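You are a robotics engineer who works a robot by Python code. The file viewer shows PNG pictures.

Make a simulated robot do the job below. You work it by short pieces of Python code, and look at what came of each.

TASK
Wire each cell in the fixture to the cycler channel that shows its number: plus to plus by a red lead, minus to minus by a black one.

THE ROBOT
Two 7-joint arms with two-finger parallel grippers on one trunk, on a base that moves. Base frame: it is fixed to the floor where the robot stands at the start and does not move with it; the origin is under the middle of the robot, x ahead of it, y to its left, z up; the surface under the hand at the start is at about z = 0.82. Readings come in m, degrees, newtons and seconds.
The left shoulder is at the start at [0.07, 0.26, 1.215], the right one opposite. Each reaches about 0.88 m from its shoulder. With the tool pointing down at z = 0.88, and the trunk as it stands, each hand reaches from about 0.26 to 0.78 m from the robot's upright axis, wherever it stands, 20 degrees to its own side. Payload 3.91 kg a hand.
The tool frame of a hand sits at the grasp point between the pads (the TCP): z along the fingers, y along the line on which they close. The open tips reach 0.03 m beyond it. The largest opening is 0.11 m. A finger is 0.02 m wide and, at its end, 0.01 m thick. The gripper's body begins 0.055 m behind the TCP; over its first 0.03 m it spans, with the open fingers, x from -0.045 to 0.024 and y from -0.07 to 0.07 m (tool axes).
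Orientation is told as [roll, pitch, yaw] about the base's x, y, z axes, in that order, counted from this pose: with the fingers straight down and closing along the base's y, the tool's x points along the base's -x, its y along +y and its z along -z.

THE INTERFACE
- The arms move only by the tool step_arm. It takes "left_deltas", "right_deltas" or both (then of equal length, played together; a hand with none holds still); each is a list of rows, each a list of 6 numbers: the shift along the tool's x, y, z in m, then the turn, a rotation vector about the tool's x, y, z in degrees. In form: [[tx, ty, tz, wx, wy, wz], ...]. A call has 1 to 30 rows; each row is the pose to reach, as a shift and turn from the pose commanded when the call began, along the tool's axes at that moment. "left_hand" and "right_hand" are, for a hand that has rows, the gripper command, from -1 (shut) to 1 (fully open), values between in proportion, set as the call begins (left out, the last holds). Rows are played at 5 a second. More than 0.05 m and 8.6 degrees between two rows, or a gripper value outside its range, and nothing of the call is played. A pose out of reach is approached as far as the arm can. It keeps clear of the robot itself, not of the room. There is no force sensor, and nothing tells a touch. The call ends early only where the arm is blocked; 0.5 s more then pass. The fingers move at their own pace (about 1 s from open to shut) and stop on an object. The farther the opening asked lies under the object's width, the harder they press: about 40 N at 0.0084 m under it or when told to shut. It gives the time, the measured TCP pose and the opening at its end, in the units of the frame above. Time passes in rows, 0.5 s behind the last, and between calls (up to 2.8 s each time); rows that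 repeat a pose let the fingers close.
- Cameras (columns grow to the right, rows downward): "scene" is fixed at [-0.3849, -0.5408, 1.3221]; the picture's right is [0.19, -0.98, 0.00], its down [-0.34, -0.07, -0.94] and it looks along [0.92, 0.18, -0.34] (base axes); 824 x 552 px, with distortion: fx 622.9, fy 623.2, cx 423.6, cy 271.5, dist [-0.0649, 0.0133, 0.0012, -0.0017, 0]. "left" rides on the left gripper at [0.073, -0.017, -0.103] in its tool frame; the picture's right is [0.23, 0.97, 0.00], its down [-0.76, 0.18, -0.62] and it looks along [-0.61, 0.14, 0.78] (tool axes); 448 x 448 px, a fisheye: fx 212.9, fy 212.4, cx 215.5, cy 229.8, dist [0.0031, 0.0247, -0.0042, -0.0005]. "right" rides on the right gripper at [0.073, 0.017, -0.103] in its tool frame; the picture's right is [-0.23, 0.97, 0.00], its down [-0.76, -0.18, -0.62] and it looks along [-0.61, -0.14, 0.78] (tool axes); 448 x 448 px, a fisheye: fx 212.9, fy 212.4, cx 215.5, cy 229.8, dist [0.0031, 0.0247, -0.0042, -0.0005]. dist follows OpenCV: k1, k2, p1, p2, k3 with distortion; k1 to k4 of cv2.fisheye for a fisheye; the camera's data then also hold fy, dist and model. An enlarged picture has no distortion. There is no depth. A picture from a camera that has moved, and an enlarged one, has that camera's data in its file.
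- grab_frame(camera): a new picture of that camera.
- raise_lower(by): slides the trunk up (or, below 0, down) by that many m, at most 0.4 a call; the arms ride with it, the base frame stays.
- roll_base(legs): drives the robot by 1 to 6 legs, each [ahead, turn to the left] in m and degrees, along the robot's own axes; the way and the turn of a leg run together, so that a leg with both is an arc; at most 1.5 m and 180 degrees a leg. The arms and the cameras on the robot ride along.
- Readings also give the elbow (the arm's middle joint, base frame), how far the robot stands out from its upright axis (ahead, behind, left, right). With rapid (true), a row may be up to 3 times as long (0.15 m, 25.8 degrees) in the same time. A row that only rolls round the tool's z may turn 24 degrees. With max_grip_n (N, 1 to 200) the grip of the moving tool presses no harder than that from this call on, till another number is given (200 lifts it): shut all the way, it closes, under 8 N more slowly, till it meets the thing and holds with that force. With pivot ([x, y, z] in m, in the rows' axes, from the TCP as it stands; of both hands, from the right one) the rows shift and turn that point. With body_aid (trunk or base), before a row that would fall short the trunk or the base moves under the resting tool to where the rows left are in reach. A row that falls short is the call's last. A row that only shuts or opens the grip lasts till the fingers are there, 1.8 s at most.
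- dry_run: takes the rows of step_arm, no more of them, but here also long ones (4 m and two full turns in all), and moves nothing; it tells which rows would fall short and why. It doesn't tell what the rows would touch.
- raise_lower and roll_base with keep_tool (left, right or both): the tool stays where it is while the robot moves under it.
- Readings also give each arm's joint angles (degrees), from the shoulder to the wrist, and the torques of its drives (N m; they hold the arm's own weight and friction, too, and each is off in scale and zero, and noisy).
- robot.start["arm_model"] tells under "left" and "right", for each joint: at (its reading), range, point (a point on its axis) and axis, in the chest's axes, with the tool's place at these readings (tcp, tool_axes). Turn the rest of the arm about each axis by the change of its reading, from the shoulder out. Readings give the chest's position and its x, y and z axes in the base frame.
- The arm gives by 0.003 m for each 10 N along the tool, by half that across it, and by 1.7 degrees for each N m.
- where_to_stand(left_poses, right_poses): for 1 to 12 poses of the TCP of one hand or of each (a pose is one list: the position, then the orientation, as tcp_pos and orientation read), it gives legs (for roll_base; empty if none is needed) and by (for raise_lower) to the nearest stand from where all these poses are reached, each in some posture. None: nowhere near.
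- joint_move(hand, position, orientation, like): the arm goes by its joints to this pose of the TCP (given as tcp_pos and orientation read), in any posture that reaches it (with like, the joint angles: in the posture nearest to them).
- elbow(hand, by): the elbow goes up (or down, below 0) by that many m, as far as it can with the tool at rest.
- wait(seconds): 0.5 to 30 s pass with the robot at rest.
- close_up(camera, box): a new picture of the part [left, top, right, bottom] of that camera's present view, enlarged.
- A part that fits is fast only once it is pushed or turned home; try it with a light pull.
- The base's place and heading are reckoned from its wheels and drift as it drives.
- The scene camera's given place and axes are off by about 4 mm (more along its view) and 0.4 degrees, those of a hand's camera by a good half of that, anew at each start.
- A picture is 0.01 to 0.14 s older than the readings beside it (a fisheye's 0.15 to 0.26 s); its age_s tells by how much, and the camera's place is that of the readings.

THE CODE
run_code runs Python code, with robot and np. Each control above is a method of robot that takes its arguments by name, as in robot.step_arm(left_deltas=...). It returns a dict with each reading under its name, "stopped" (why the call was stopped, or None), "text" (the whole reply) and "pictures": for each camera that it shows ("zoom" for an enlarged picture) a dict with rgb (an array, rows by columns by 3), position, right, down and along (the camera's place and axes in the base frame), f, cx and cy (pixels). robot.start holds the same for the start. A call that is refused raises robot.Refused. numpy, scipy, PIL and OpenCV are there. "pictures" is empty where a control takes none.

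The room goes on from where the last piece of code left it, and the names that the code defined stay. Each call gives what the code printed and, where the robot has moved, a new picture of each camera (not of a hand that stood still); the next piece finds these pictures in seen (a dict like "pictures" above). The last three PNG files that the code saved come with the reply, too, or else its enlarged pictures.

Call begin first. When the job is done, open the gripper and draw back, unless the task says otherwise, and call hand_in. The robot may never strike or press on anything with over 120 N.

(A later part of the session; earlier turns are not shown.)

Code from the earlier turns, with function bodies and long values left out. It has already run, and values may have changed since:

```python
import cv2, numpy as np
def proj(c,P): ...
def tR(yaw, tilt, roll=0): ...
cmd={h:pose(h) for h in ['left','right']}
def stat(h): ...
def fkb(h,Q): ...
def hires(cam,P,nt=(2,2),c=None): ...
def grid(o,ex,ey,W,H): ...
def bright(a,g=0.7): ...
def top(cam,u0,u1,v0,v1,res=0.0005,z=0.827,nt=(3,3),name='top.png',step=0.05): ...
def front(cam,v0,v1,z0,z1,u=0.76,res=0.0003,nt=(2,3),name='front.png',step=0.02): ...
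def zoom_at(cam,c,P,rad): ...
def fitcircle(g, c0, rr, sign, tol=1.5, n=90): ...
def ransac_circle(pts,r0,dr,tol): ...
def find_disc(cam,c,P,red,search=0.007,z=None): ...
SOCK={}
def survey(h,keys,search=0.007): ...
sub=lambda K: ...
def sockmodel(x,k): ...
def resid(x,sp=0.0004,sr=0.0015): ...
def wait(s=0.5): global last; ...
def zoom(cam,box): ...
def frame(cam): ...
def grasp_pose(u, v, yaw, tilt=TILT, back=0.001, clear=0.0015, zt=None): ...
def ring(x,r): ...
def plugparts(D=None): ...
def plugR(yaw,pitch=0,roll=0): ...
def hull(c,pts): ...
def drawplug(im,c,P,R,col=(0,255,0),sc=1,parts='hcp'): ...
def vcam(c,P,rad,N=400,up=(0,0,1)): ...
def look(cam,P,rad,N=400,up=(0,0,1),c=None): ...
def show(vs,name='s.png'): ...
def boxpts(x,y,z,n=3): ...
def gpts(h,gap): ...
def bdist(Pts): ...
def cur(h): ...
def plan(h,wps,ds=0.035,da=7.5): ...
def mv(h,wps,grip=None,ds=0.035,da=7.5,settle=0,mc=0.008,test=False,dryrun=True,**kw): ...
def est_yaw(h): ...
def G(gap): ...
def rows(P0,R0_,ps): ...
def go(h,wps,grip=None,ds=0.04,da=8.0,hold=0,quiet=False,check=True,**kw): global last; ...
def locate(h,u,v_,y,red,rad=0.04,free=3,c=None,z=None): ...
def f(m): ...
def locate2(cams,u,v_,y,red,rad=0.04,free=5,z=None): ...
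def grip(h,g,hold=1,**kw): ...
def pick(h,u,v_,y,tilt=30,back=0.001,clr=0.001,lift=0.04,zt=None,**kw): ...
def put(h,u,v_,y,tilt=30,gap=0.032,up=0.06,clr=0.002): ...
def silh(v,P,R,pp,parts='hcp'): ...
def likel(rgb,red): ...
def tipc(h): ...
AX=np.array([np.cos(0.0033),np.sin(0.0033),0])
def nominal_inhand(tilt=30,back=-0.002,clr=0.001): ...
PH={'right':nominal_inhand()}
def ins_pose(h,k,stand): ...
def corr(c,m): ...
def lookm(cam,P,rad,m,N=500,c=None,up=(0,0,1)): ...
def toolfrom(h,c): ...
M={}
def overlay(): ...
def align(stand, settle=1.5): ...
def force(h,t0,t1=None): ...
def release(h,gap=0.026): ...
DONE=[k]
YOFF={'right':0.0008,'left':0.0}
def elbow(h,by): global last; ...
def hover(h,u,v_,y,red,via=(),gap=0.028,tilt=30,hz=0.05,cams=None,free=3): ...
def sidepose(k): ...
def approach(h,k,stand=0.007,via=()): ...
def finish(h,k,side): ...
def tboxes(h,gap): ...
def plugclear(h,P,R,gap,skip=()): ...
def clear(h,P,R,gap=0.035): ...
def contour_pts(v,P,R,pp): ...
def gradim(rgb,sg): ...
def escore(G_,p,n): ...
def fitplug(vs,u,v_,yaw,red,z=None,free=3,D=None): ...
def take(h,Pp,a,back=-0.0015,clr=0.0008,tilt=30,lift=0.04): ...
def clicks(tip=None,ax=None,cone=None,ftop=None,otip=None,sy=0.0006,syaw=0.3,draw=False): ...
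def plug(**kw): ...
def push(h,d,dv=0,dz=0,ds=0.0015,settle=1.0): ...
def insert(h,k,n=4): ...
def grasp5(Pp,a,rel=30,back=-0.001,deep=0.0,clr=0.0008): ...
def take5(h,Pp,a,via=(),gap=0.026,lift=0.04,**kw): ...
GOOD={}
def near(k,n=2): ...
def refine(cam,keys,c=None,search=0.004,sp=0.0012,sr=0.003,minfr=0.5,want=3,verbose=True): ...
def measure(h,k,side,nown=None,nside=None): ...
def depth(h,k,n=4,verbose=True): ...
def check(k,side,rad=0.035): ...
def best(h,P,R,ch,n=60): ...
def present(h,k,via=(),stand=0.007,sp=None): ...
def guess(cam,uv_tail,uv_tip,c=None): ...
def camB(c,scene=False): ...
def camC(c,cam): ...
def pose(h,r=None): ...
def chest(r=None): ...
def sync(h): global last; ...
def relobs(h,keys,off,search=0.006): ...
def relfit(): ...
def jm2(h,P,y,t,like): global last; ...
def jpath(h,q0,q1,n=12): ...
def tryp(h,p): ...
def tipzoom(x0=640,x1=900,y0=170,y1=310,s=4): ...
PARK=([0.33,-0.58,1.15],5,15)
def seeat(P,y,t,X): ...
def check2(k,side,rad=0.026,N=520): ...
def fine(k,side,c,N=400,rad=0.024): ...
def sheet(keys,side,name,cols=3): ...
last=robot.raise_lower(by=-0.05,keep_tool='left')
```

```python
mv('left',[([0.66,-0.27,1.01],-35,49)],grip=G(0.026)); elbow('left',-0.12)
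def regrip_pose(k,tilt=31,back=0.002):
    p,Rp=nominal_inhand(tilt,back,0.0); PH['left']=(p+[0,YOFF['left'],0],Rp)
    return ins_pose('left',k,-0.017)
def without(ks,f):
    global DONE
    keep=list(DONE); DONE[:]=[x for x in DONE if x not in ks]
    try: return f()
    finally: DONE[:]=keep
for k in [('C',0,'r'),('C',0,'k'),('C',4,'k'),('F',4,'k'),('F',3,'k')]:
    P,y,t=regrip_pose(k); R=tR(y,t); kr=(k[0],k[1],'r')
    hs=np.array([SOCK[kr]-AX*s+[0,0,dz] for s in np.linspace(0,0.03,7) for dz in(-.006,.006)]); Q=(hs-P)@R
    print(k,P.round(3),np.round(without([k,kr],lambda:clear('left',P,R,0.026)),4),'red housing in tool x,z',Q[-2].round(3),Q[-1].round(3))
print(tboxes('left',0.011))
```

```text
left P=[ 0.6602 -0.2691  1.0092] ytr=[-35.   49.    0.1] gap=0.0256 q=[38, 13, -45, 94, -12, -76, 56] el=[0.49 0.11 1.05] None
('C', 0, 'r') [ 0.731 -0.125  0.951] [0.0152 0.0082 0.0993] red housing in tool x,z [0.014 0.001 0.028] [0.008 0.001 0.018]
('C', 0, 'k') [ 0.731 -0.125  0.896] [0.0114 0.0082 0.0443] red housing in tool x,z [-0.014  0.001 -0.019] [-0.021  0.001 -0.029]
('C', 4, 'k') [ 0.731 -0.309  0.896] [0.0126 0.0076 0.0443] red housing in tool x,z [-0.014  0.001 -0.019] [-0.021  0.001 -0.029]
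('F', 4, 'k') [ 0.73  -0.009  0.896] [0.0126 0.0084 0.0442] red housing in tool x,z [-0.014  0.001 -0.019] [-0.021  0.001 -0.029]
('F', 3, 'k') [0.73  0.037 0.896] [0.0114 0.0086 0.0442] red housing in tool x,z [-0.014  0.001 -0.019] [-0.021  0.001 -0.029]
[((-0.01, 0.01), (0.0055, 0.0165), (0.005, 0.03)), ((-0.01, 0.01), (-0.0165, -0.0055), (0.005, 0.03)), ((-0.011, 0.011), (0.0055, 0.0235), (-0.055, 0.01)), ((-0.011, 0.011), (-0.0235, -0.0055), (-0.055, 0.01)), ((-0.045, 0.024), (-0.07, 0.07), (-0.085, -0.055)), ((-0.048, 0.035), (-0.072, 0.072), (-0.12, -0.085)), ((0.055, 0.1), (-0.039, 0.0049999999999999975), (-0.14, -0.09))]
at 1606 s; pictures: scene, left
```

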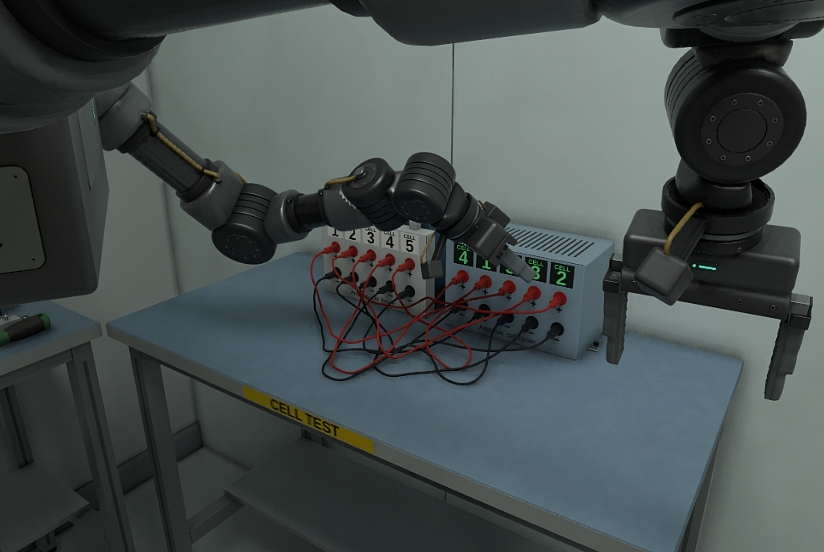

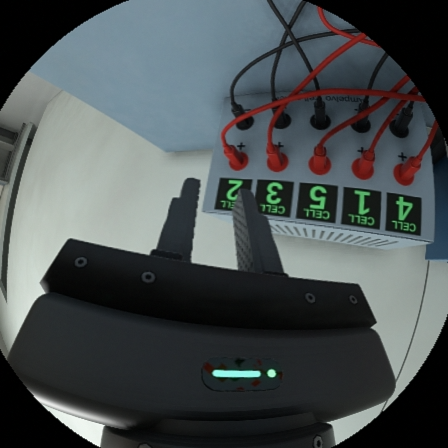

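```python
def pre(k,via=(),back=None):
    P,y,t=regrip_pose(k); R=tR(y,t); kr=(k[0],k[1],'r'); b=back or (0.05 if k[2]=='r' else 0.10)
    without([k,kr],lambda:mv('left',list(via)+[(P-b*R[:,2],y,t),(P,y,t)],test=True,grip=G(0.026),mc=0.006))
    without([k,kr],lambda:mv('left',list(via)+[(P-b*R[:,2],y,t)],grip=G(0.026),ds=0.025,settle=1.0,mc=0.006)); print(stat('left'))
def down(k):
    P,y,t=regrip_pose(k); kr=(k[0],k[1],'r')
    def f():
        mv('left',[(P,y,t)],ds=0.007,dryrun=False,mc=0.006,settle=1.2)
        refine('left',near(k)[:9]); M['own']=list(GOOD['left'])
        for i in range(3):
            e,o=depth('left',k)
            if abs(e[1])<0.0006 or i==2: break
            push('left',0,-0.7*e[1],0)
    without([k,kr],f)
def press(k):
    kr=(k[0],k[1],'r'); b=0.05 if k[2]=='r' else 0.10
    def f():
        P0,R0=cmd['left']
        grip('left',-1,hold=2); wait(1.0); g=last['left_finger_gap']; print('gap',g); assert 0.0095<g<0.013
        e0,o0=depth('left',k,verbose=False)
        for d in (0.003,0.002,0.0015):
            push('left',d); e,o=depth('left',k,verbose=False); print('moved %.2f lag %.1f'%((e[0]-e0[0])*1000,(o0[0]-o[0])*1000))
        push('left',-(o0[0]-o[0])+0.001,ds=0.002); e,o=depth('left',k,verbose=False); print('rest: moved %.2f lag %.1f'%((e[0]-e0[0])*1000,(o0[0]-o[0])*1000))
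        grip('left',G(0.026),hold=2); P,y,t,r=cur('left'); R=tR(y,t,r)
        mv('left',[(P0-0.01*R[:,2],y,t,r),(P0-b*R[:,2],y,t,r)],ds=0.008,dryrun=False,mc=0.004,settle=1.0)
    without([k,kr],f)
k=('C',0,'r'); pre(k,via=[([0.66,-0.20,1.02],-10,42)]); down(k); press(k)
```

```text
ok [0.0152 0.0082 0.0993]
left P=[ 0.7046 -0.1247  0.993 ] ytr=[ 0.2 31.1 -0.2] gap=0.0256 q=[33, 13, -28, 97, 0, -103, 55] el=[0.47 0.13 1.03]
left discs ['C1r', 'C2r', 'C0k'] corr [ 0.3  0.3  1.1 -1.2  0.8  0.7] res 0.2
 tool-cmd [ 2.3 -0.2 -0.3] [ 0.1 31.1 -0.1] tip [19.4 -0.3 -0.2]
gap 0.0108
moved 0.04 lag 2.8
moved 0.52 lag 4.3
moved 0.52 lag 5.7
rest: moved 0.56 lag 1.2
at 1625 s; pictures: scene, left, 3454_zoom.png, 3455_zoom.png, 3456_zoom.png
```

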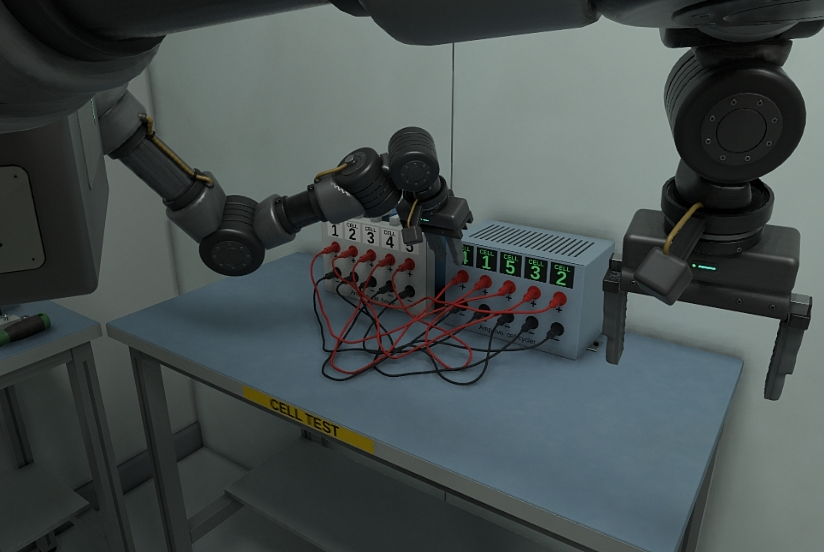

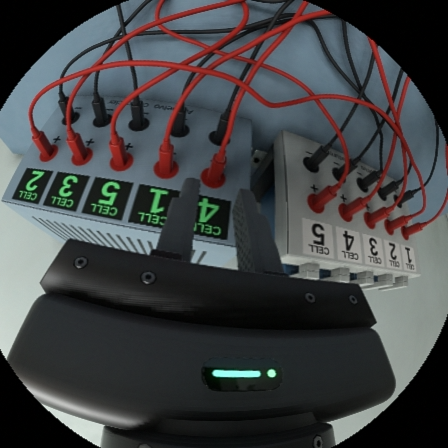

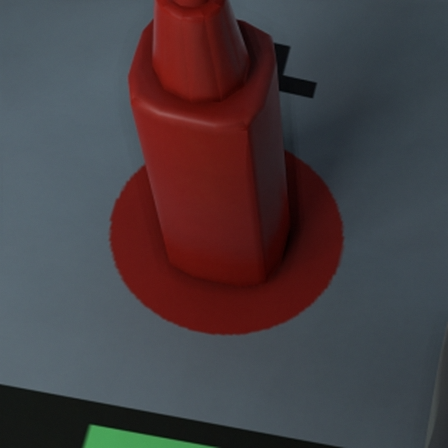

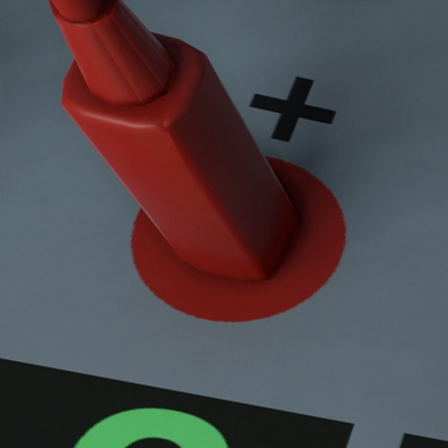

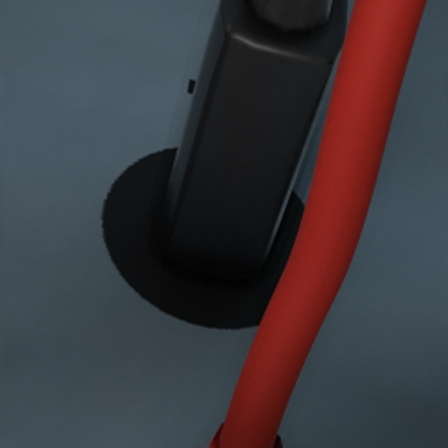

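```python
OFFS=np.zeros(3)
def down(k):
    P,y,t=regrip_pose(k); kr=(k[0],k[1],'r')
    def f():
        refine('left',near(k)[:9]); M['own']=list(GOOD['left']); e,o=depth('left',k,verbose=False); print('offset',(o*1000).round(1))
        o=np.clip(o,-0.003,0.003); P1=P-o-[0.001,0,0]; R=tR(y,t)
        mv('left',[(P1-0.085*R[:,2],y,t),(P1,y,t)] if k[2]=='k' else [(P1,y,t)],ds=0.006,dryrun=False,mc=0.006,settle=1.2)
        refine('left',near(k)[:9]); M['own']=list(GOOD['left'])
        for i in range(3):
            e,o=depth('left',k)
            if abs(e[1])<0.0006 or i==2: break
            push('left',0,-0.7*e[1],0)
    without([k,kr],f)
k=('C',0,'k'); pre(k)
mv('right',[([0.50,-0.50,1.06],30,25),([0.61,-0.41,1.01],58,32)],settle=1.2)
P,y,t=regrip_pose(k)
def ghost(cam,P,R,gap=0.026,N=600,rad=0.09):
    v=look(cam,P+[-0.02,0,0.0],rad,N=N); im=bright(v['rgb'])
    for b in tboxes('left',gap):
        cs=np.array([[x,y_,z] for x in b[0] for y_ in b[1] for z in b[2]])@R.T+P
        hull=cv2.convexHull(np.round(proj(v,cs)).astype(np.int32)); cv2.polylines(im,[hull],True,(0,255,0),1,cv2.LINE_AA)
    return im
show([ghost('left',P,tR(y,t)),ghost('right',P,tR(y,t))])
```

```text
ok [0.0114 0.0082 0.0443]
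left P=[ 0.679  -0.1252  0.9828] ytr=[ 0.  30.8 -0.1] gap=0.0256 q=[30, 14, -31, 100, 1, -104, 57] el=[0.47 0.13 1.02]
at 1631 s; pictures: scene, right, left, s.png
```

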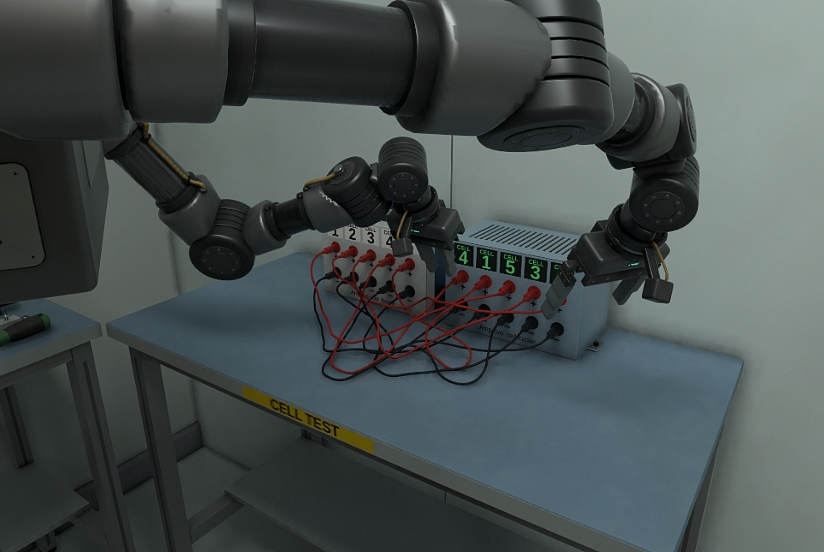

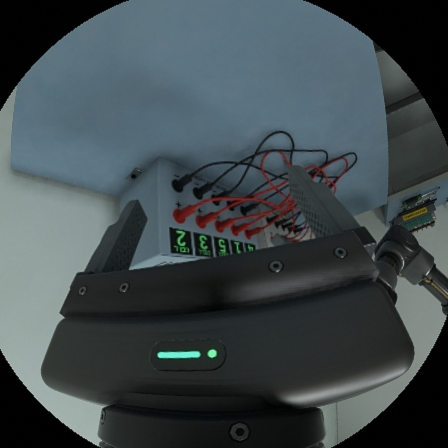

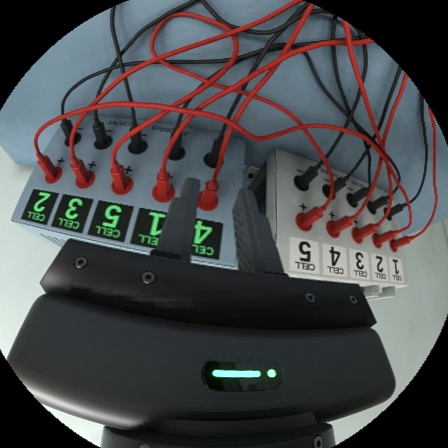

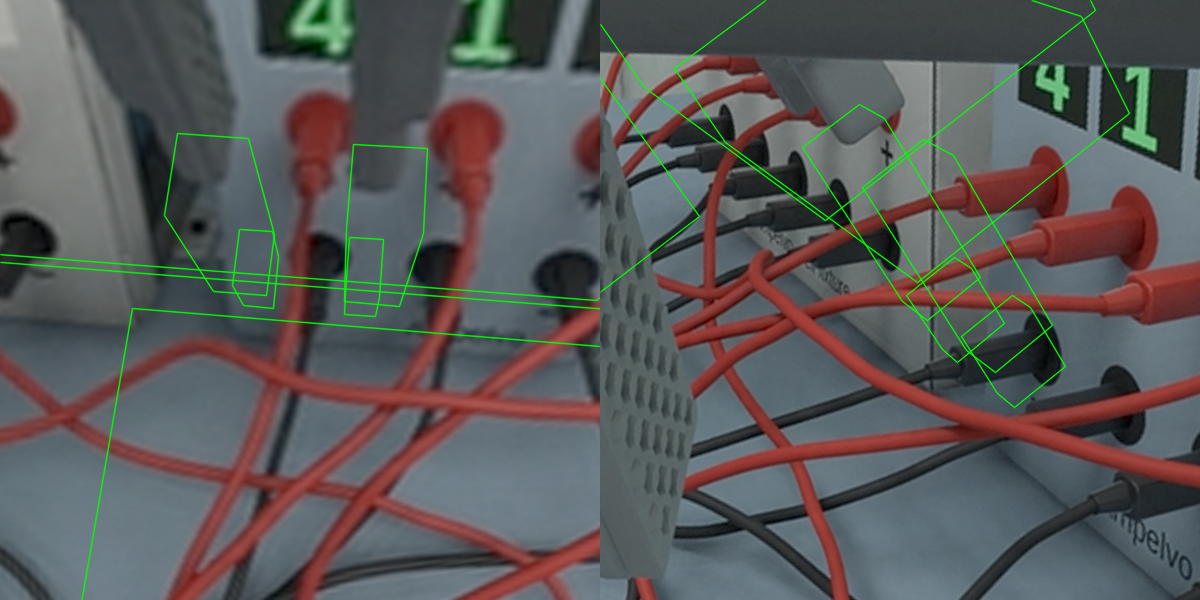

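```python
down(k)
show([bright(look('right',SOCK[k]+[-0.04,0,0.03],0.08,N=600)['rgb']),bright(look('scene',SOCK[k]+[-0.04,0,0.03],0.08,N=600)['rgb'])])
```

```text
left discs ['C1k', 'C0r', 'C2k'] corr [ 0.4  0.1  1.4 -1.2  1.7  2. ] res 0.4
offset [ 2.3  0.9 -0.1]
left discs ['C1k', 'C2k', 'F4k'] corr [ 1.1  0.2 -0.  -0.   0.5 -0.3] res 0.4
 tool-cmd [ 1.4  0.7 -0.8] [ 0.1 30.7 -0.1] tip [14.9 -0.3 -0.9]
at 1636 s; pictures: scene, left, s.png
```

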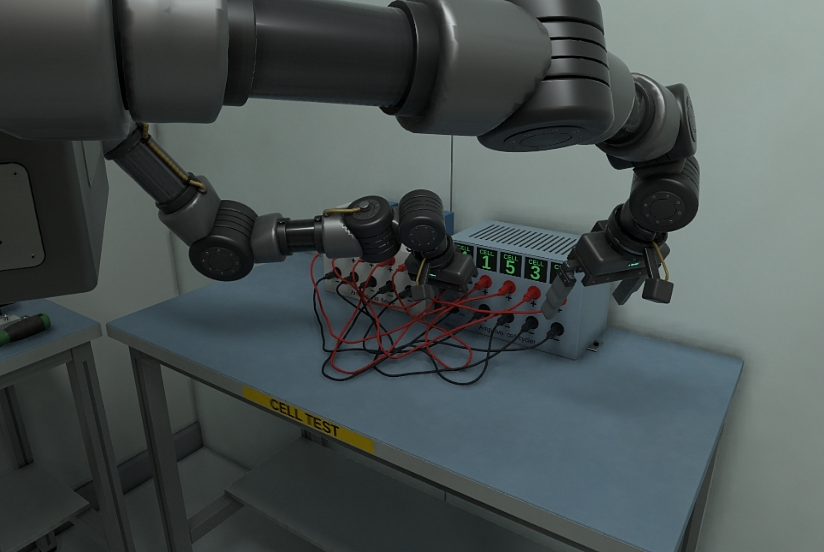

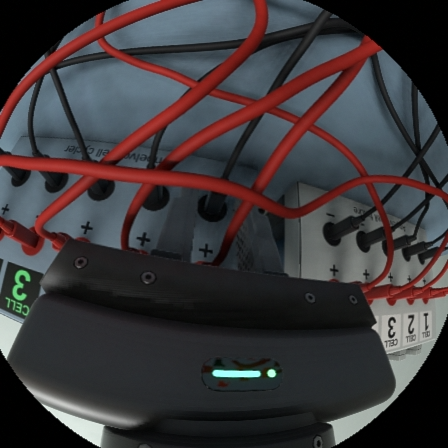

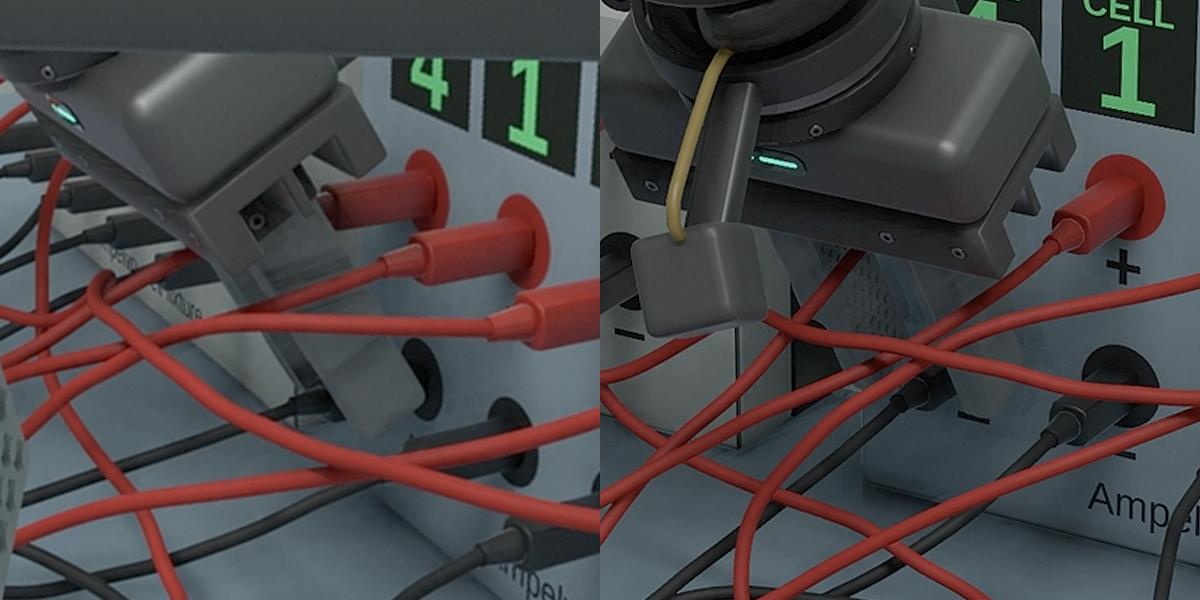

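```python
press(k)
sheet([('C',0,'k'),('C',0,'r'),('C',1,'k')],'right','s.png')
```

```text
gap 0.011
moved 1.12 lag 1.7
moved 1.13 lag 3.6
moved 1.13 lag 5.1
rest: moved 1.13 lag 1.2
at 1650 s; pictures: scene, left, s.png
```

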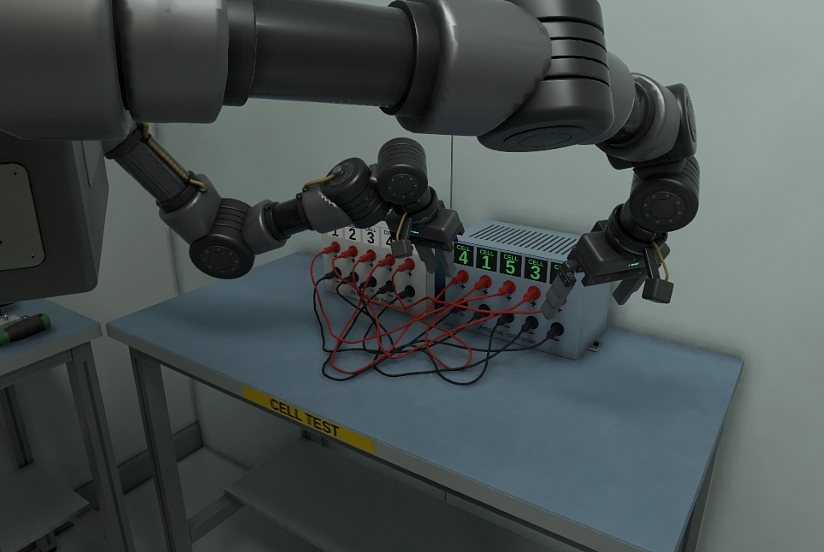

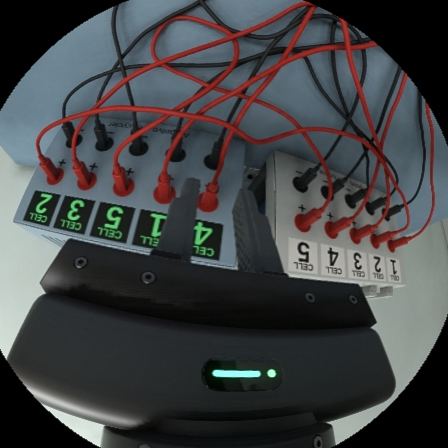

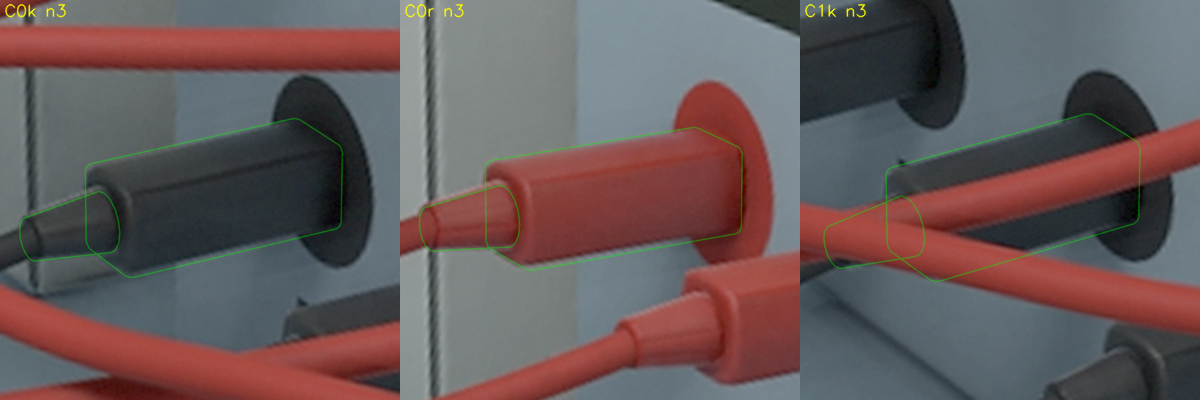

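```python
HARD={('C',0,'r'),('C',0,'k'),('C',1,'r'),('C',3,'r'),('C',4,'r'),('F',0,'r'),('F',1,'r'),('F',2,'r')}
def peek(k):
    show([bright(look('right',SOCK[k]+[-0.04,0,0.03],0.08,N=500)['rgb']),bright(look('scene',SOCK[k]+[-0.04,0,0.03],0.08,N=500)['rgb'])])
k=('C',1,'k'); pre(k); down(k); peek(k)
```

```text
ok [0.0114 0.008  0.0443]
left P=[ 0.6808 -0.1713  0.9816] ytr=[ 0.3 31.   0. ] gap=0.0256 q=[36, 10, -36, 92, 2, -102, 60] el=[0.47 0.1  1.04]
left discs ['C2k', 'C0k', 'C1r'] corr [-0.3  0.6  0.2 -0.3 -0.5  1.9] res 0.2
offset [1.9 1.1 0.5]
left discs ['C2k', 'C3k', 'F4k'] corr [ 0.6  0.3  0.6 -0.2  0.1 -0.7] res 0.3
 tool-cmd [1.5 0.6 0.3] [ 0.3 31.   0. ] tip [15.5 -0.5 -0.2]
at 1657 s; pictures: scene, left, s.png
```

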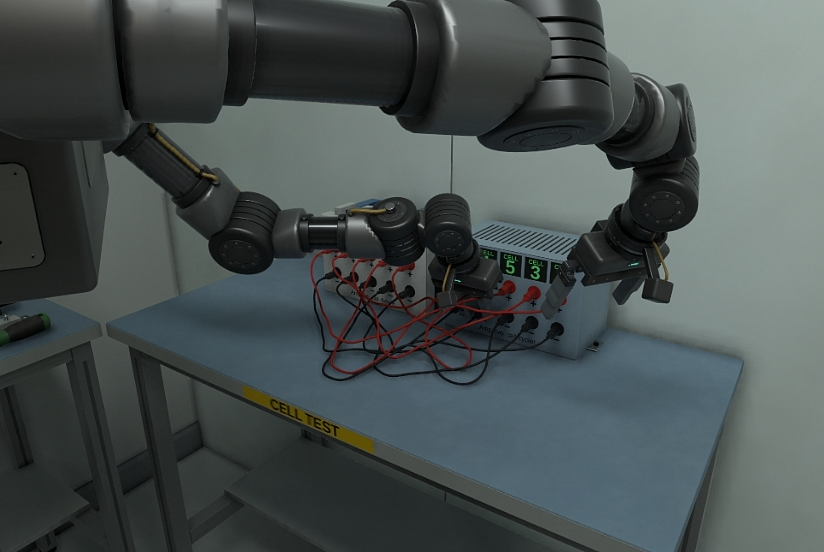

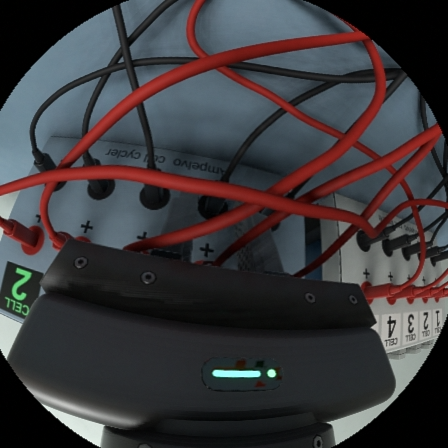

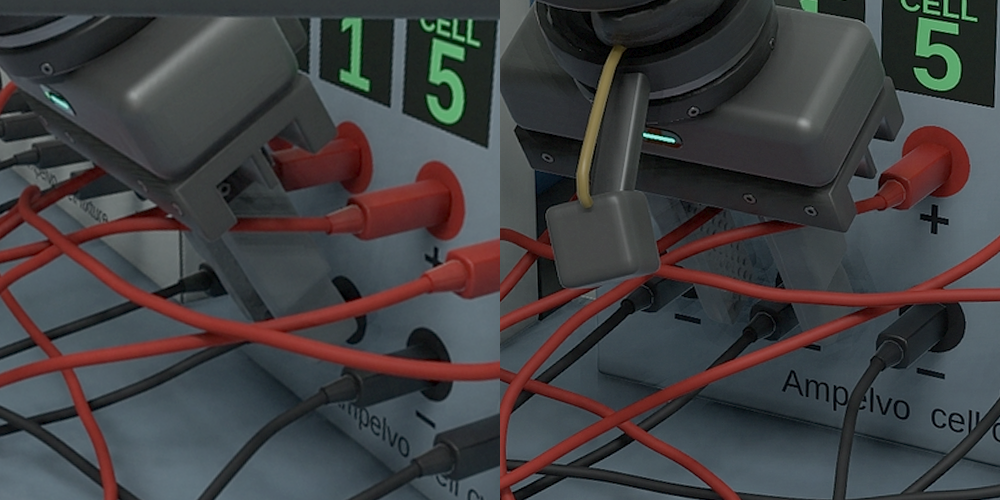

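```python
press(k); HARD.add(k)
mv('right',[([0.60,-0.49,1.02],54,30)])
k=('C',2,'r'); pre(k); down(k); press(k); HARD.add(k)
k=('C',2,'k'); pre(k); down(k); peek(k)
```

```text
gap 0.0107
moved 0.03 lag 2.9
moved 0.00 lag 4.8
moved 0.10 lag 6.1
rest: moved 0.07 lag 1.2
ok [0.0152 0.0079 0.0993]
left P=[ 0.7055 -0.2168  0.9937] ytr=[ 0.2 30.7  0.1] gap=0.026 q=[43, 5, -37, 80, 3, -99, 59] el=[0.49 0.05 1.07]
left discs ['C1r', 'C3r', 'C0r'] corr [ 0.4  0.2  0.9 -0.5  0.4  0.6] res 0.1
offset [2.3 0.5 0.1]
left discs ['C3r', 'C0r', 'C4r'] corr [ 1.1  0.7  1.3 -0.6 -0.5  0.8] res 0.4
 tool-cmd [1.4 0.1 0.2] [ 0.3 30.8  0.2] tip [15.  -0.2 -0.1]
gap 0.0105
moved -0.01 lag 2.9
moved -0.00 lag 4.8
moved -0.00 lag 6.3
rest: moved -0.04 lag 1.1
ok [0.0114 0.0079 0.0443]
left P=[ 0.6796 -0.2162  0.9822] ytr=[ 0.3 31.1  0.3] gap=0.0258 q=[40, 6, -41, 84, 5, -101, 61] el=[0.48 0.06 1.05]
left discs ['C1k', 'C3k', 'C2r'] corr [ 0.6  0.3  0.2 -0.8  0.3  0.6] res 0.1
offset [ 1.6  1.4 -0.2]
left discs ['C0k', 'C4k'] corr [ 0.8  0.7  0.3 -0.8  1.1 -0.2] res 0.0
 tool-cmd [ 1.   0.2 -0.9] [ 0.3 30.9  0.3] tip [15.3 -1.  -0.8]
 tool-cmd [ 1.7  0.8 -0.1] [ 0.3 30.9  0.3] tip [16.1  0.4 -0. ]
at 1698 s; pictures: scene, right, left, s.png
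```

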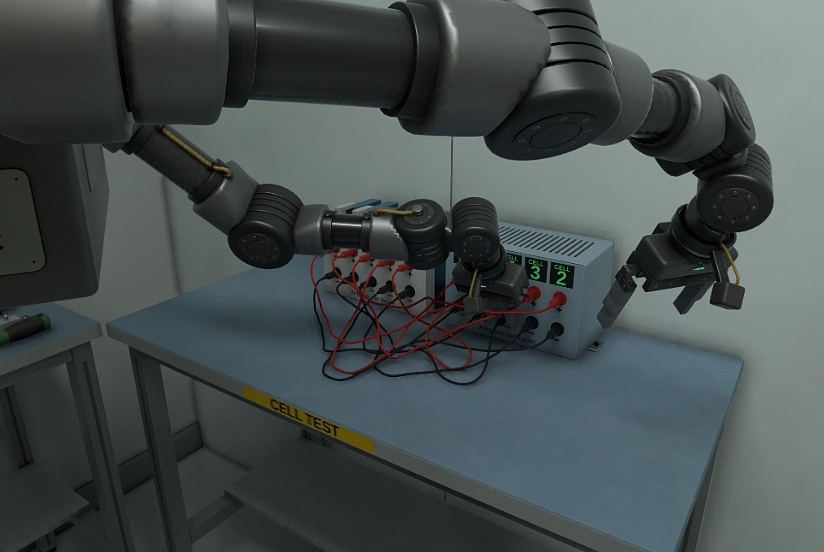

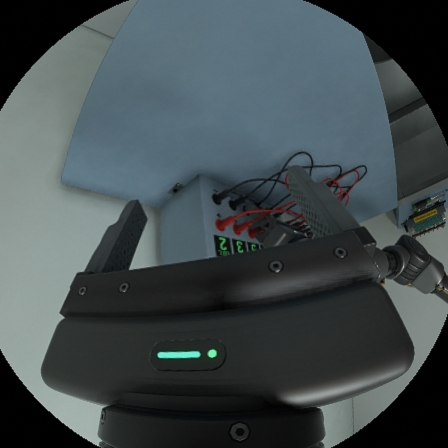

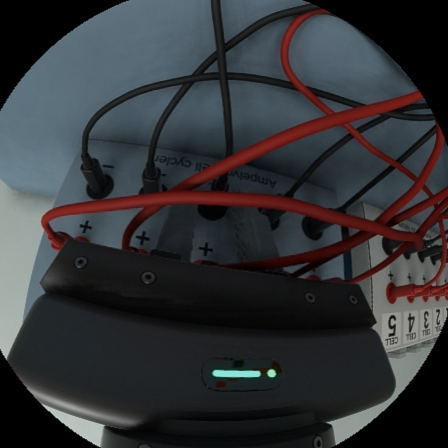

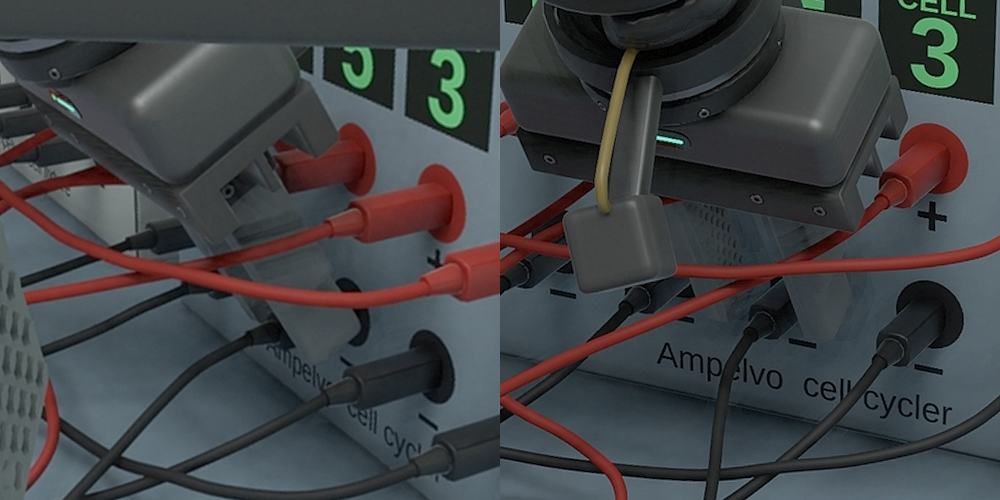

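```python
press(k); HARD.add(k)
k=('C',3,'k'); pre(k); down(k); peek(k)
```

```text
gap 0.0108
moved 0.01 lag 2.8
moved 0.01 lag 4.8
moved 0.01 lag 6.2
rest: moved -0.03 lag 1.2
ok [0.0114 0.0077 0.0443]
left P=[ 0.6794 -0.2625  0.9814] ytr=[ 0.1 30.9 -0.1] gap=0.0255 q=[45, 1, -43, 74, 6, -97, 62] el=[0.48 0.02 1.08]
left discs ['C2k', 'C4k', 'C3r'] corr [-0.   1.1  1.7 -3.  -0.1  0. ] res 0.2
offset [0.3 1.2 0. ]
left discs ['C4k', 'C0k'] corr [ 0.4  0.1  1.3 -0.2 -0.4  0.4] res 0.1
 tool-cmd [1.9 0.6 0.3] [ 0.1 30.8 -0. ] tip [17.5 -0.7  0.1]
 tool-cmd [1.9 0.1 0.3] [ 0.1 30.8 -0. ] tip [17.5 -0.7  0.2]
 tool-cmd [ 1.7  0.2 -0. ] [ 0.2 30.8  0. ] tip [17.4  0.  -0.2]
at 1722 s; pictures: scene, left, s.png
```

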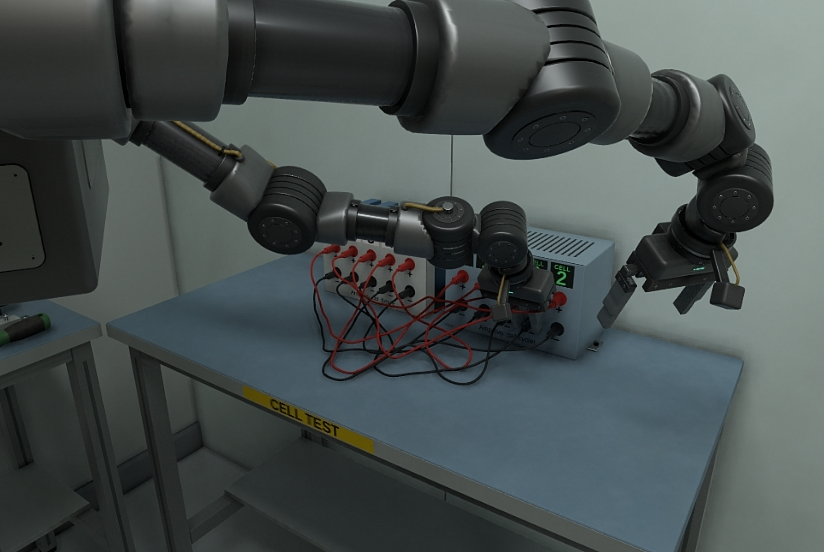

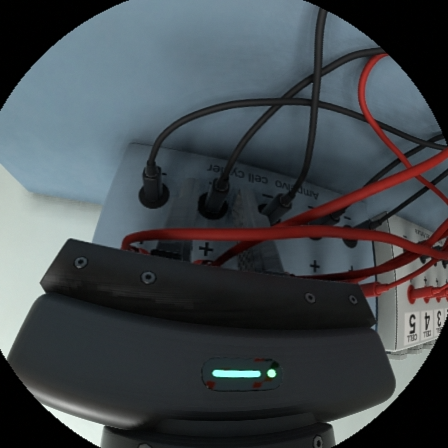

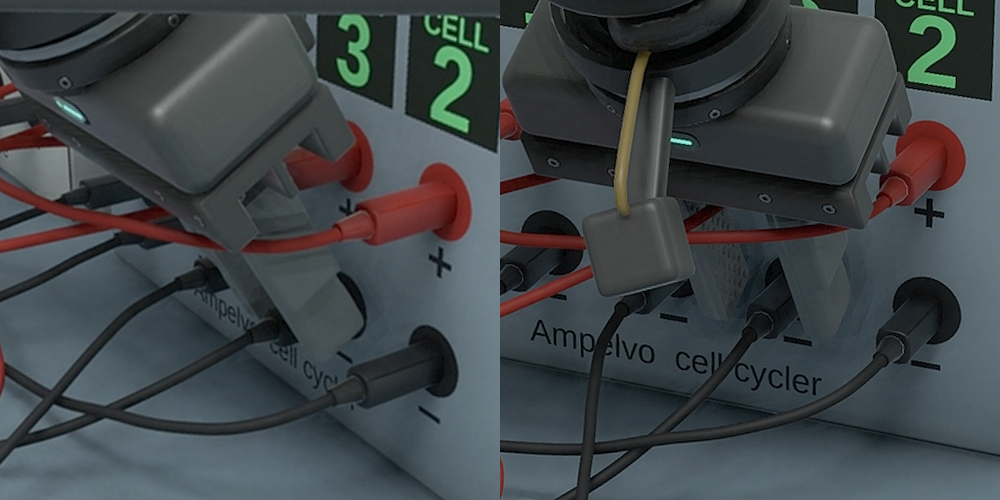

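```python
press(k); HARD.add(k)
mv('right',[([0.585,-0.53,1.02],50,28)])
k=('C',4,'k'); pre(k); down(k); peek(k)
```

```text
gap 0.0106
moved 0.23 lag 2.6
moved 0.19 lag 4.6
moved 0.18 lag 5.9
rest: moved 0.21 lag 1.2
ok [0.0126 0.0076 0.0443]
left P=[ 0.6806 -0.3086  0.9816] ytr=[ 0.1 31.2 -0.1] gap=0.0259 q=[50, -5, -44, 61, 4, -92, 65] el=[ 0.47 -0.02  1.11]
left discs ['C3k', 'C4r', 'C2k'] corr [ 0.8  0.4  1.  -1.7  0.5  1.3] res 0.3
offset [ 2.4  1.5 -0.3]
left discs ['C3k', 'C2k', 'C1k'] corr [ 1.1  0.3  1.   0.  -0.6 -0.6] res 0.2
 tool-cmd [ 1.3 -0.1  0.1] [ 0.2 31.1 -0.1] tip [14.9 -1.6  0.4]
 tool-cmd [2.  0.1 0.5] [ 0.2 31.1 -0.1] tip [15.6 -0.3  0.8]
at 1746 s; pictures: scene, right, left, s.png
```

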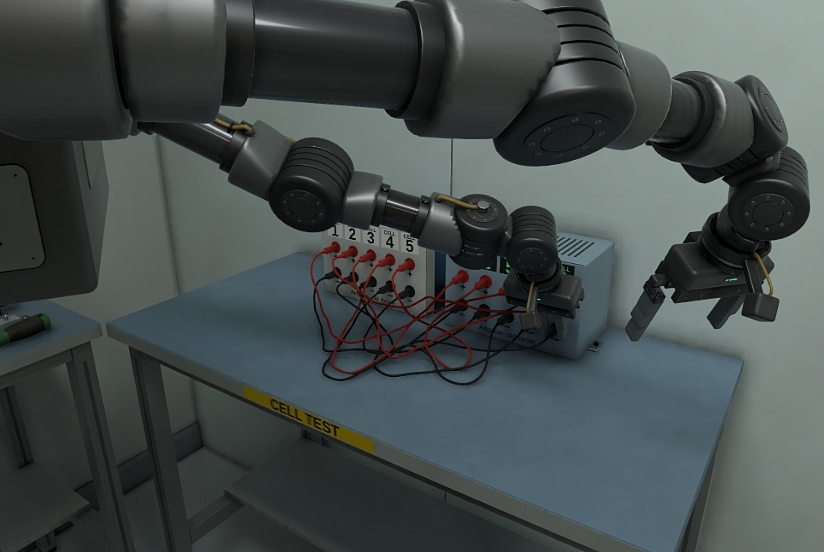

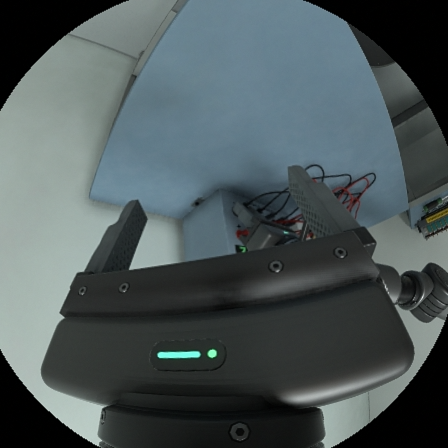

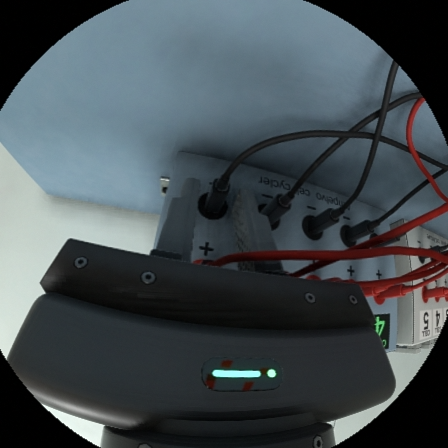

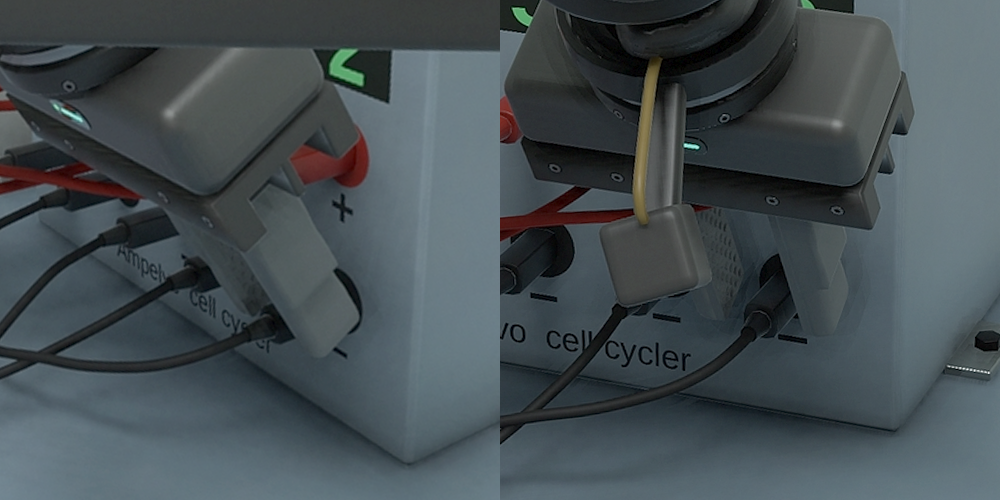

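```python
press(k); HARD.add(k)
k=('F',4,'r'); pre(k,via=[([0.67,-0.25,1.01],0,36),([0.67,-0.05,1.01],0,36)]); down(k); press(k); HARD.add(k)
k=('F',3,'r'); pre(k); down(k); press(k); HARD.add(k)
k=('F',4,'k'); pre(k)
mv('right',[([0.56,-0.36,1.06],52,32),([0.63,-0.22,1.02],62,38)],settle=1.2)
P,y,t=regrip_pose(k); show([ghost('left',P,tR(y,t)),ghost('right',P,tR(y,t))])
```

```text
gap 0.0107
moved -0.18 lag 3.0
moved -0.29 lag 5.1
moved -0.06 lag 6.3
rest: moved 0.43 lag 0.7
ok [0.0162 0.0084 0.0992]
left P=[ 0.7054 -0.0084  0.9941] ytr=[ 0.4 31.1  0. ] gap=0.0259 q=[21, 21, -18, 111, 11, -104, 37] el=[0.44 0.21 1.01]
left discs ['F3r', 'F2r', 'F4k'] corr [ 0.8  0.5  0.8 -0.8  0.4 -0.5] res 0.2
offset [ 1.3  1.  -0.7]
left discs ['F3r', 'F2r', 'F4k'] corr [-0.3 -0.2  0.8 -2.1 -2.2  0.5] res 1.3
 tool-cmd [2.1 0.3 0.2] [ 0.5 31.1  0. ] tip [16.8 -0.5  1. ]
gap 0.0106
moved 0.04 lag 2.8
moved 0.01 lag 4.7
moved 0.05 lag 6.1
rest: moved 0.06 lag 1.2
ok [0.0152 0.0086 0.0992]
left P=[0.7035 0.0386 0.9948] ytr=[ 0.6 30.8  0.2] gap=0.0259 q=[16, 21, -10, 115, 13, -104, 29] el=[0.42 0.23 1.  ]
left discs ['F2r', 'F4r', 'F1r'] corr [-0.4  0.8  0.9 -1.3 -0.8 -0.3] res 0.1
offset [ 0.4  1.9 -0.1]
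left discs ['F4r', 'F1r', 'F3k'] corr [ 0.7 -0.2  1.4  0.4  0.3  0.2] res 0.3
 tool-cmd [1.3 1.5 1. ] [ 0.4 30.9  0.1] tip [16.8 -0.2  1. ]
gap 0.0109
moved 0.18 lag 2.6
moved 0.13 lag 4.5
moved 0.02 lag 6.1
rest: moved 0.03 lag 1.3
ok [0.0126 0.0084 0.0442]
left P=[ 0.6789 -0.0101  0.9823] ytr=[ 0.2 31.   0. ] gap=0.0259 q=[18, 22, -21, 115, 11, -105, 42] el=[0.44 0.22 1.  ]
at 1804 s; pictures: scene, right, left, s.png
```

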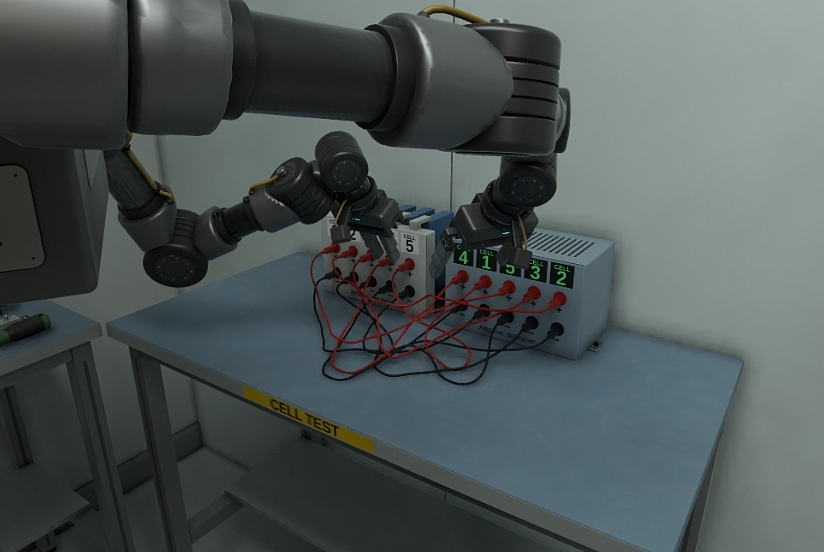

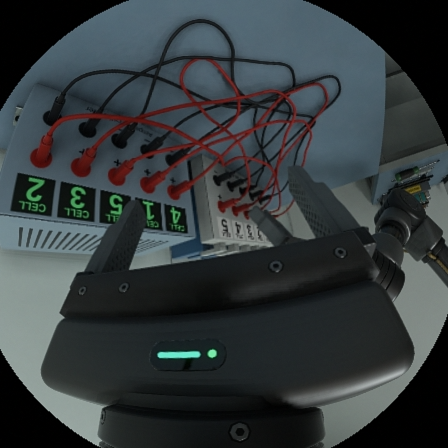

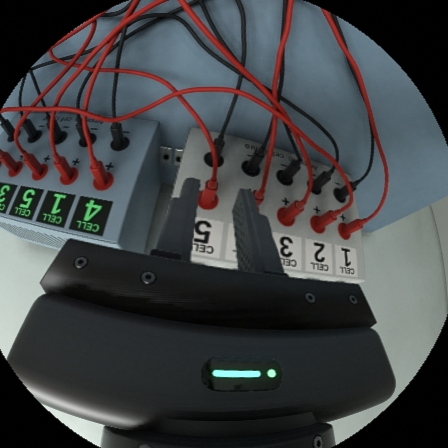

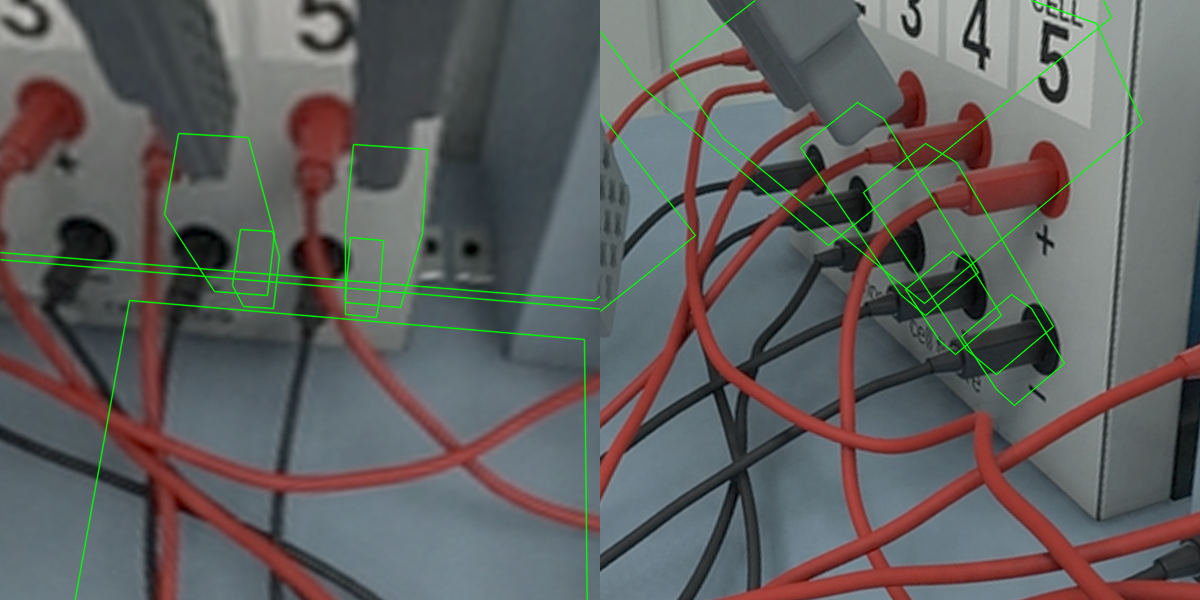

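```python
down(k); press(k); HARD.add(k)
k=('F',3,'k'); pre(k); down(k); peek(k)
```

```text
left discs ['F3k', 'F4r', 'F2k'] corr [ 0.9  0.3  1.6 -1.3  0.3 -0.4] res 0.3
offset [0.4 0.3 1.5]
left discs ['F2k', 'C0k', 'F1k'] corr [ 0.6 -0.6  0.4  0.6  0.9 -0.3] res 0.1
 tool-cmd [1.5 0.7 0. ] [ 0.3 31.   0. ] tip [17.   0.4 -1.4]
gap 0.0105
moved 0.01 lag 2.9
moved 0.90 lag 3.9
moved 1.04 lag 5.2
rest: moved 0.93 lag 1.3
ok [0.0114 0.0086 0.0442]
left P=[0.6783 0.0391 0.9819] ytr=[ 0.1 30.9 -0.1] gap=0.0258 q=[13, 23, -13, 118, 13, -104, 33] el=[0.41 0.25 1.  ]
left discs ['F2k', 'F4k', 'F3r'] corr [ 0.4  0.5  0.9 -0.5 -0.4 -0.8] res 0.3
offset [0.6 1.9 0.5]
left discs ['F2k', 'F4k', 'F0k'] corr [-0.3 -0.2  0.6 -0.1  1.1 -0.4] res 0.3
 tool-cmd [1.7 0.3 0.8] [ 0.2 30.8  0. ] tip [17.  -1.6  0.1]
 tool-cmd [1.4 0.4 0.4] [ 0.2 30.8  0. ] tip [16.7 -0.3 -0.3]
at 1832 s; pictures: scene, left, s.png
```

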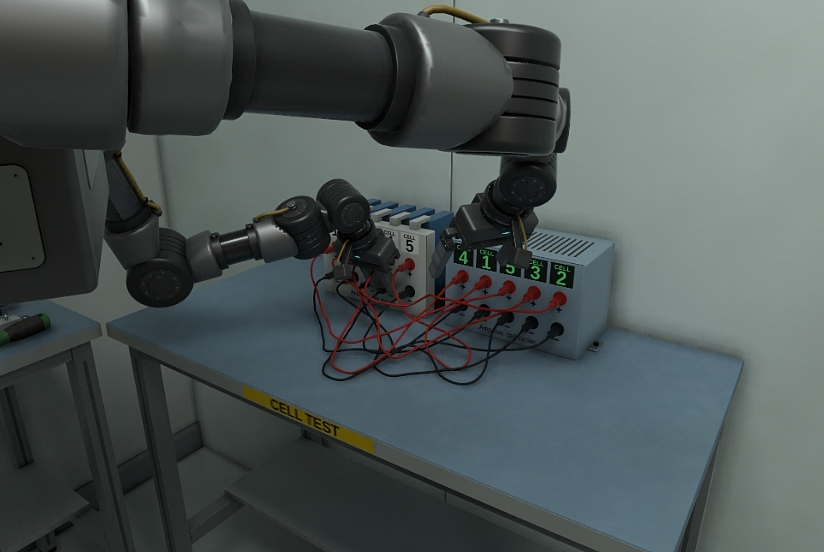

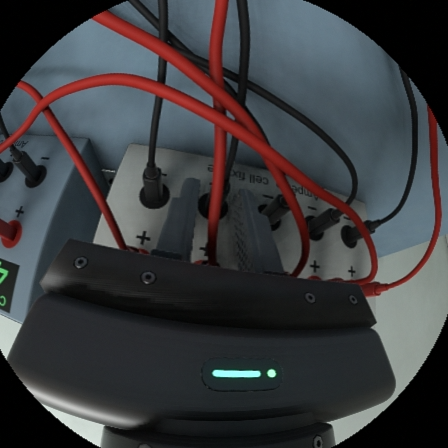

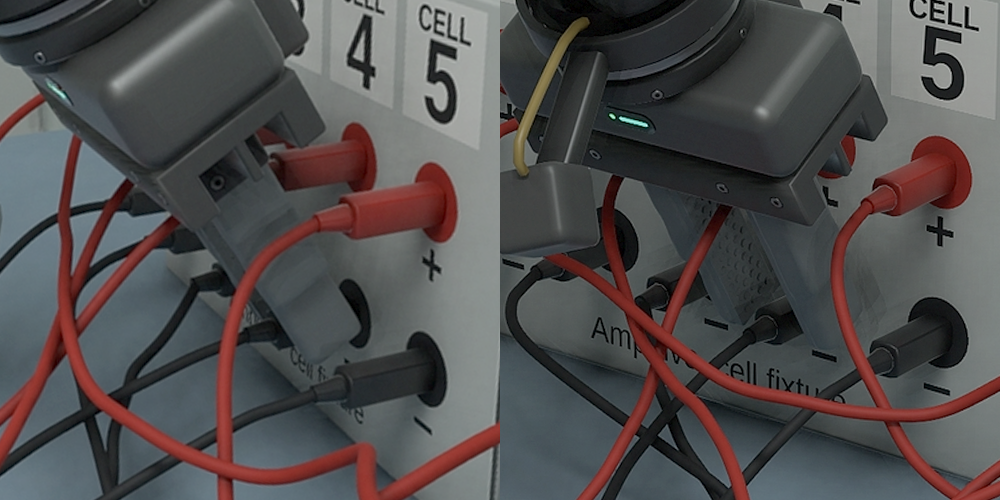

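```python
press(k); HARD.add(k)
mv('left',[([0.65,0.12,1.03],0,40),([0.66,0.28,1.06],5,48)],grip=G(0.026)); print(stat('left'))
mv('right',[([0.63,-0.07,1.03],60,46)],settle=1.5)
sheet([('F',i,'r') for i in range(5)],'right','Fr.png'); sheet([('F',i,'k') for i in range(5)],'right','Fk.png')
```

```text
gap 0.0105
moved -0.13 lag 3.0
moved 0.31 lag 4.4
moved 0.49 lag 5.7
rest: moved 0.40 lag 1.3
left P=[0.6617 0.2793 1.0595] ytr=[ 5.1 47.8 -0. ] gap=0.0256 q=[-7, 24, 21, 137, 54, -96, -24] el=[0.32 0.33 0.99]
at 1851 s; pictures: scene, right, left, Fr.png, Fk.png
```

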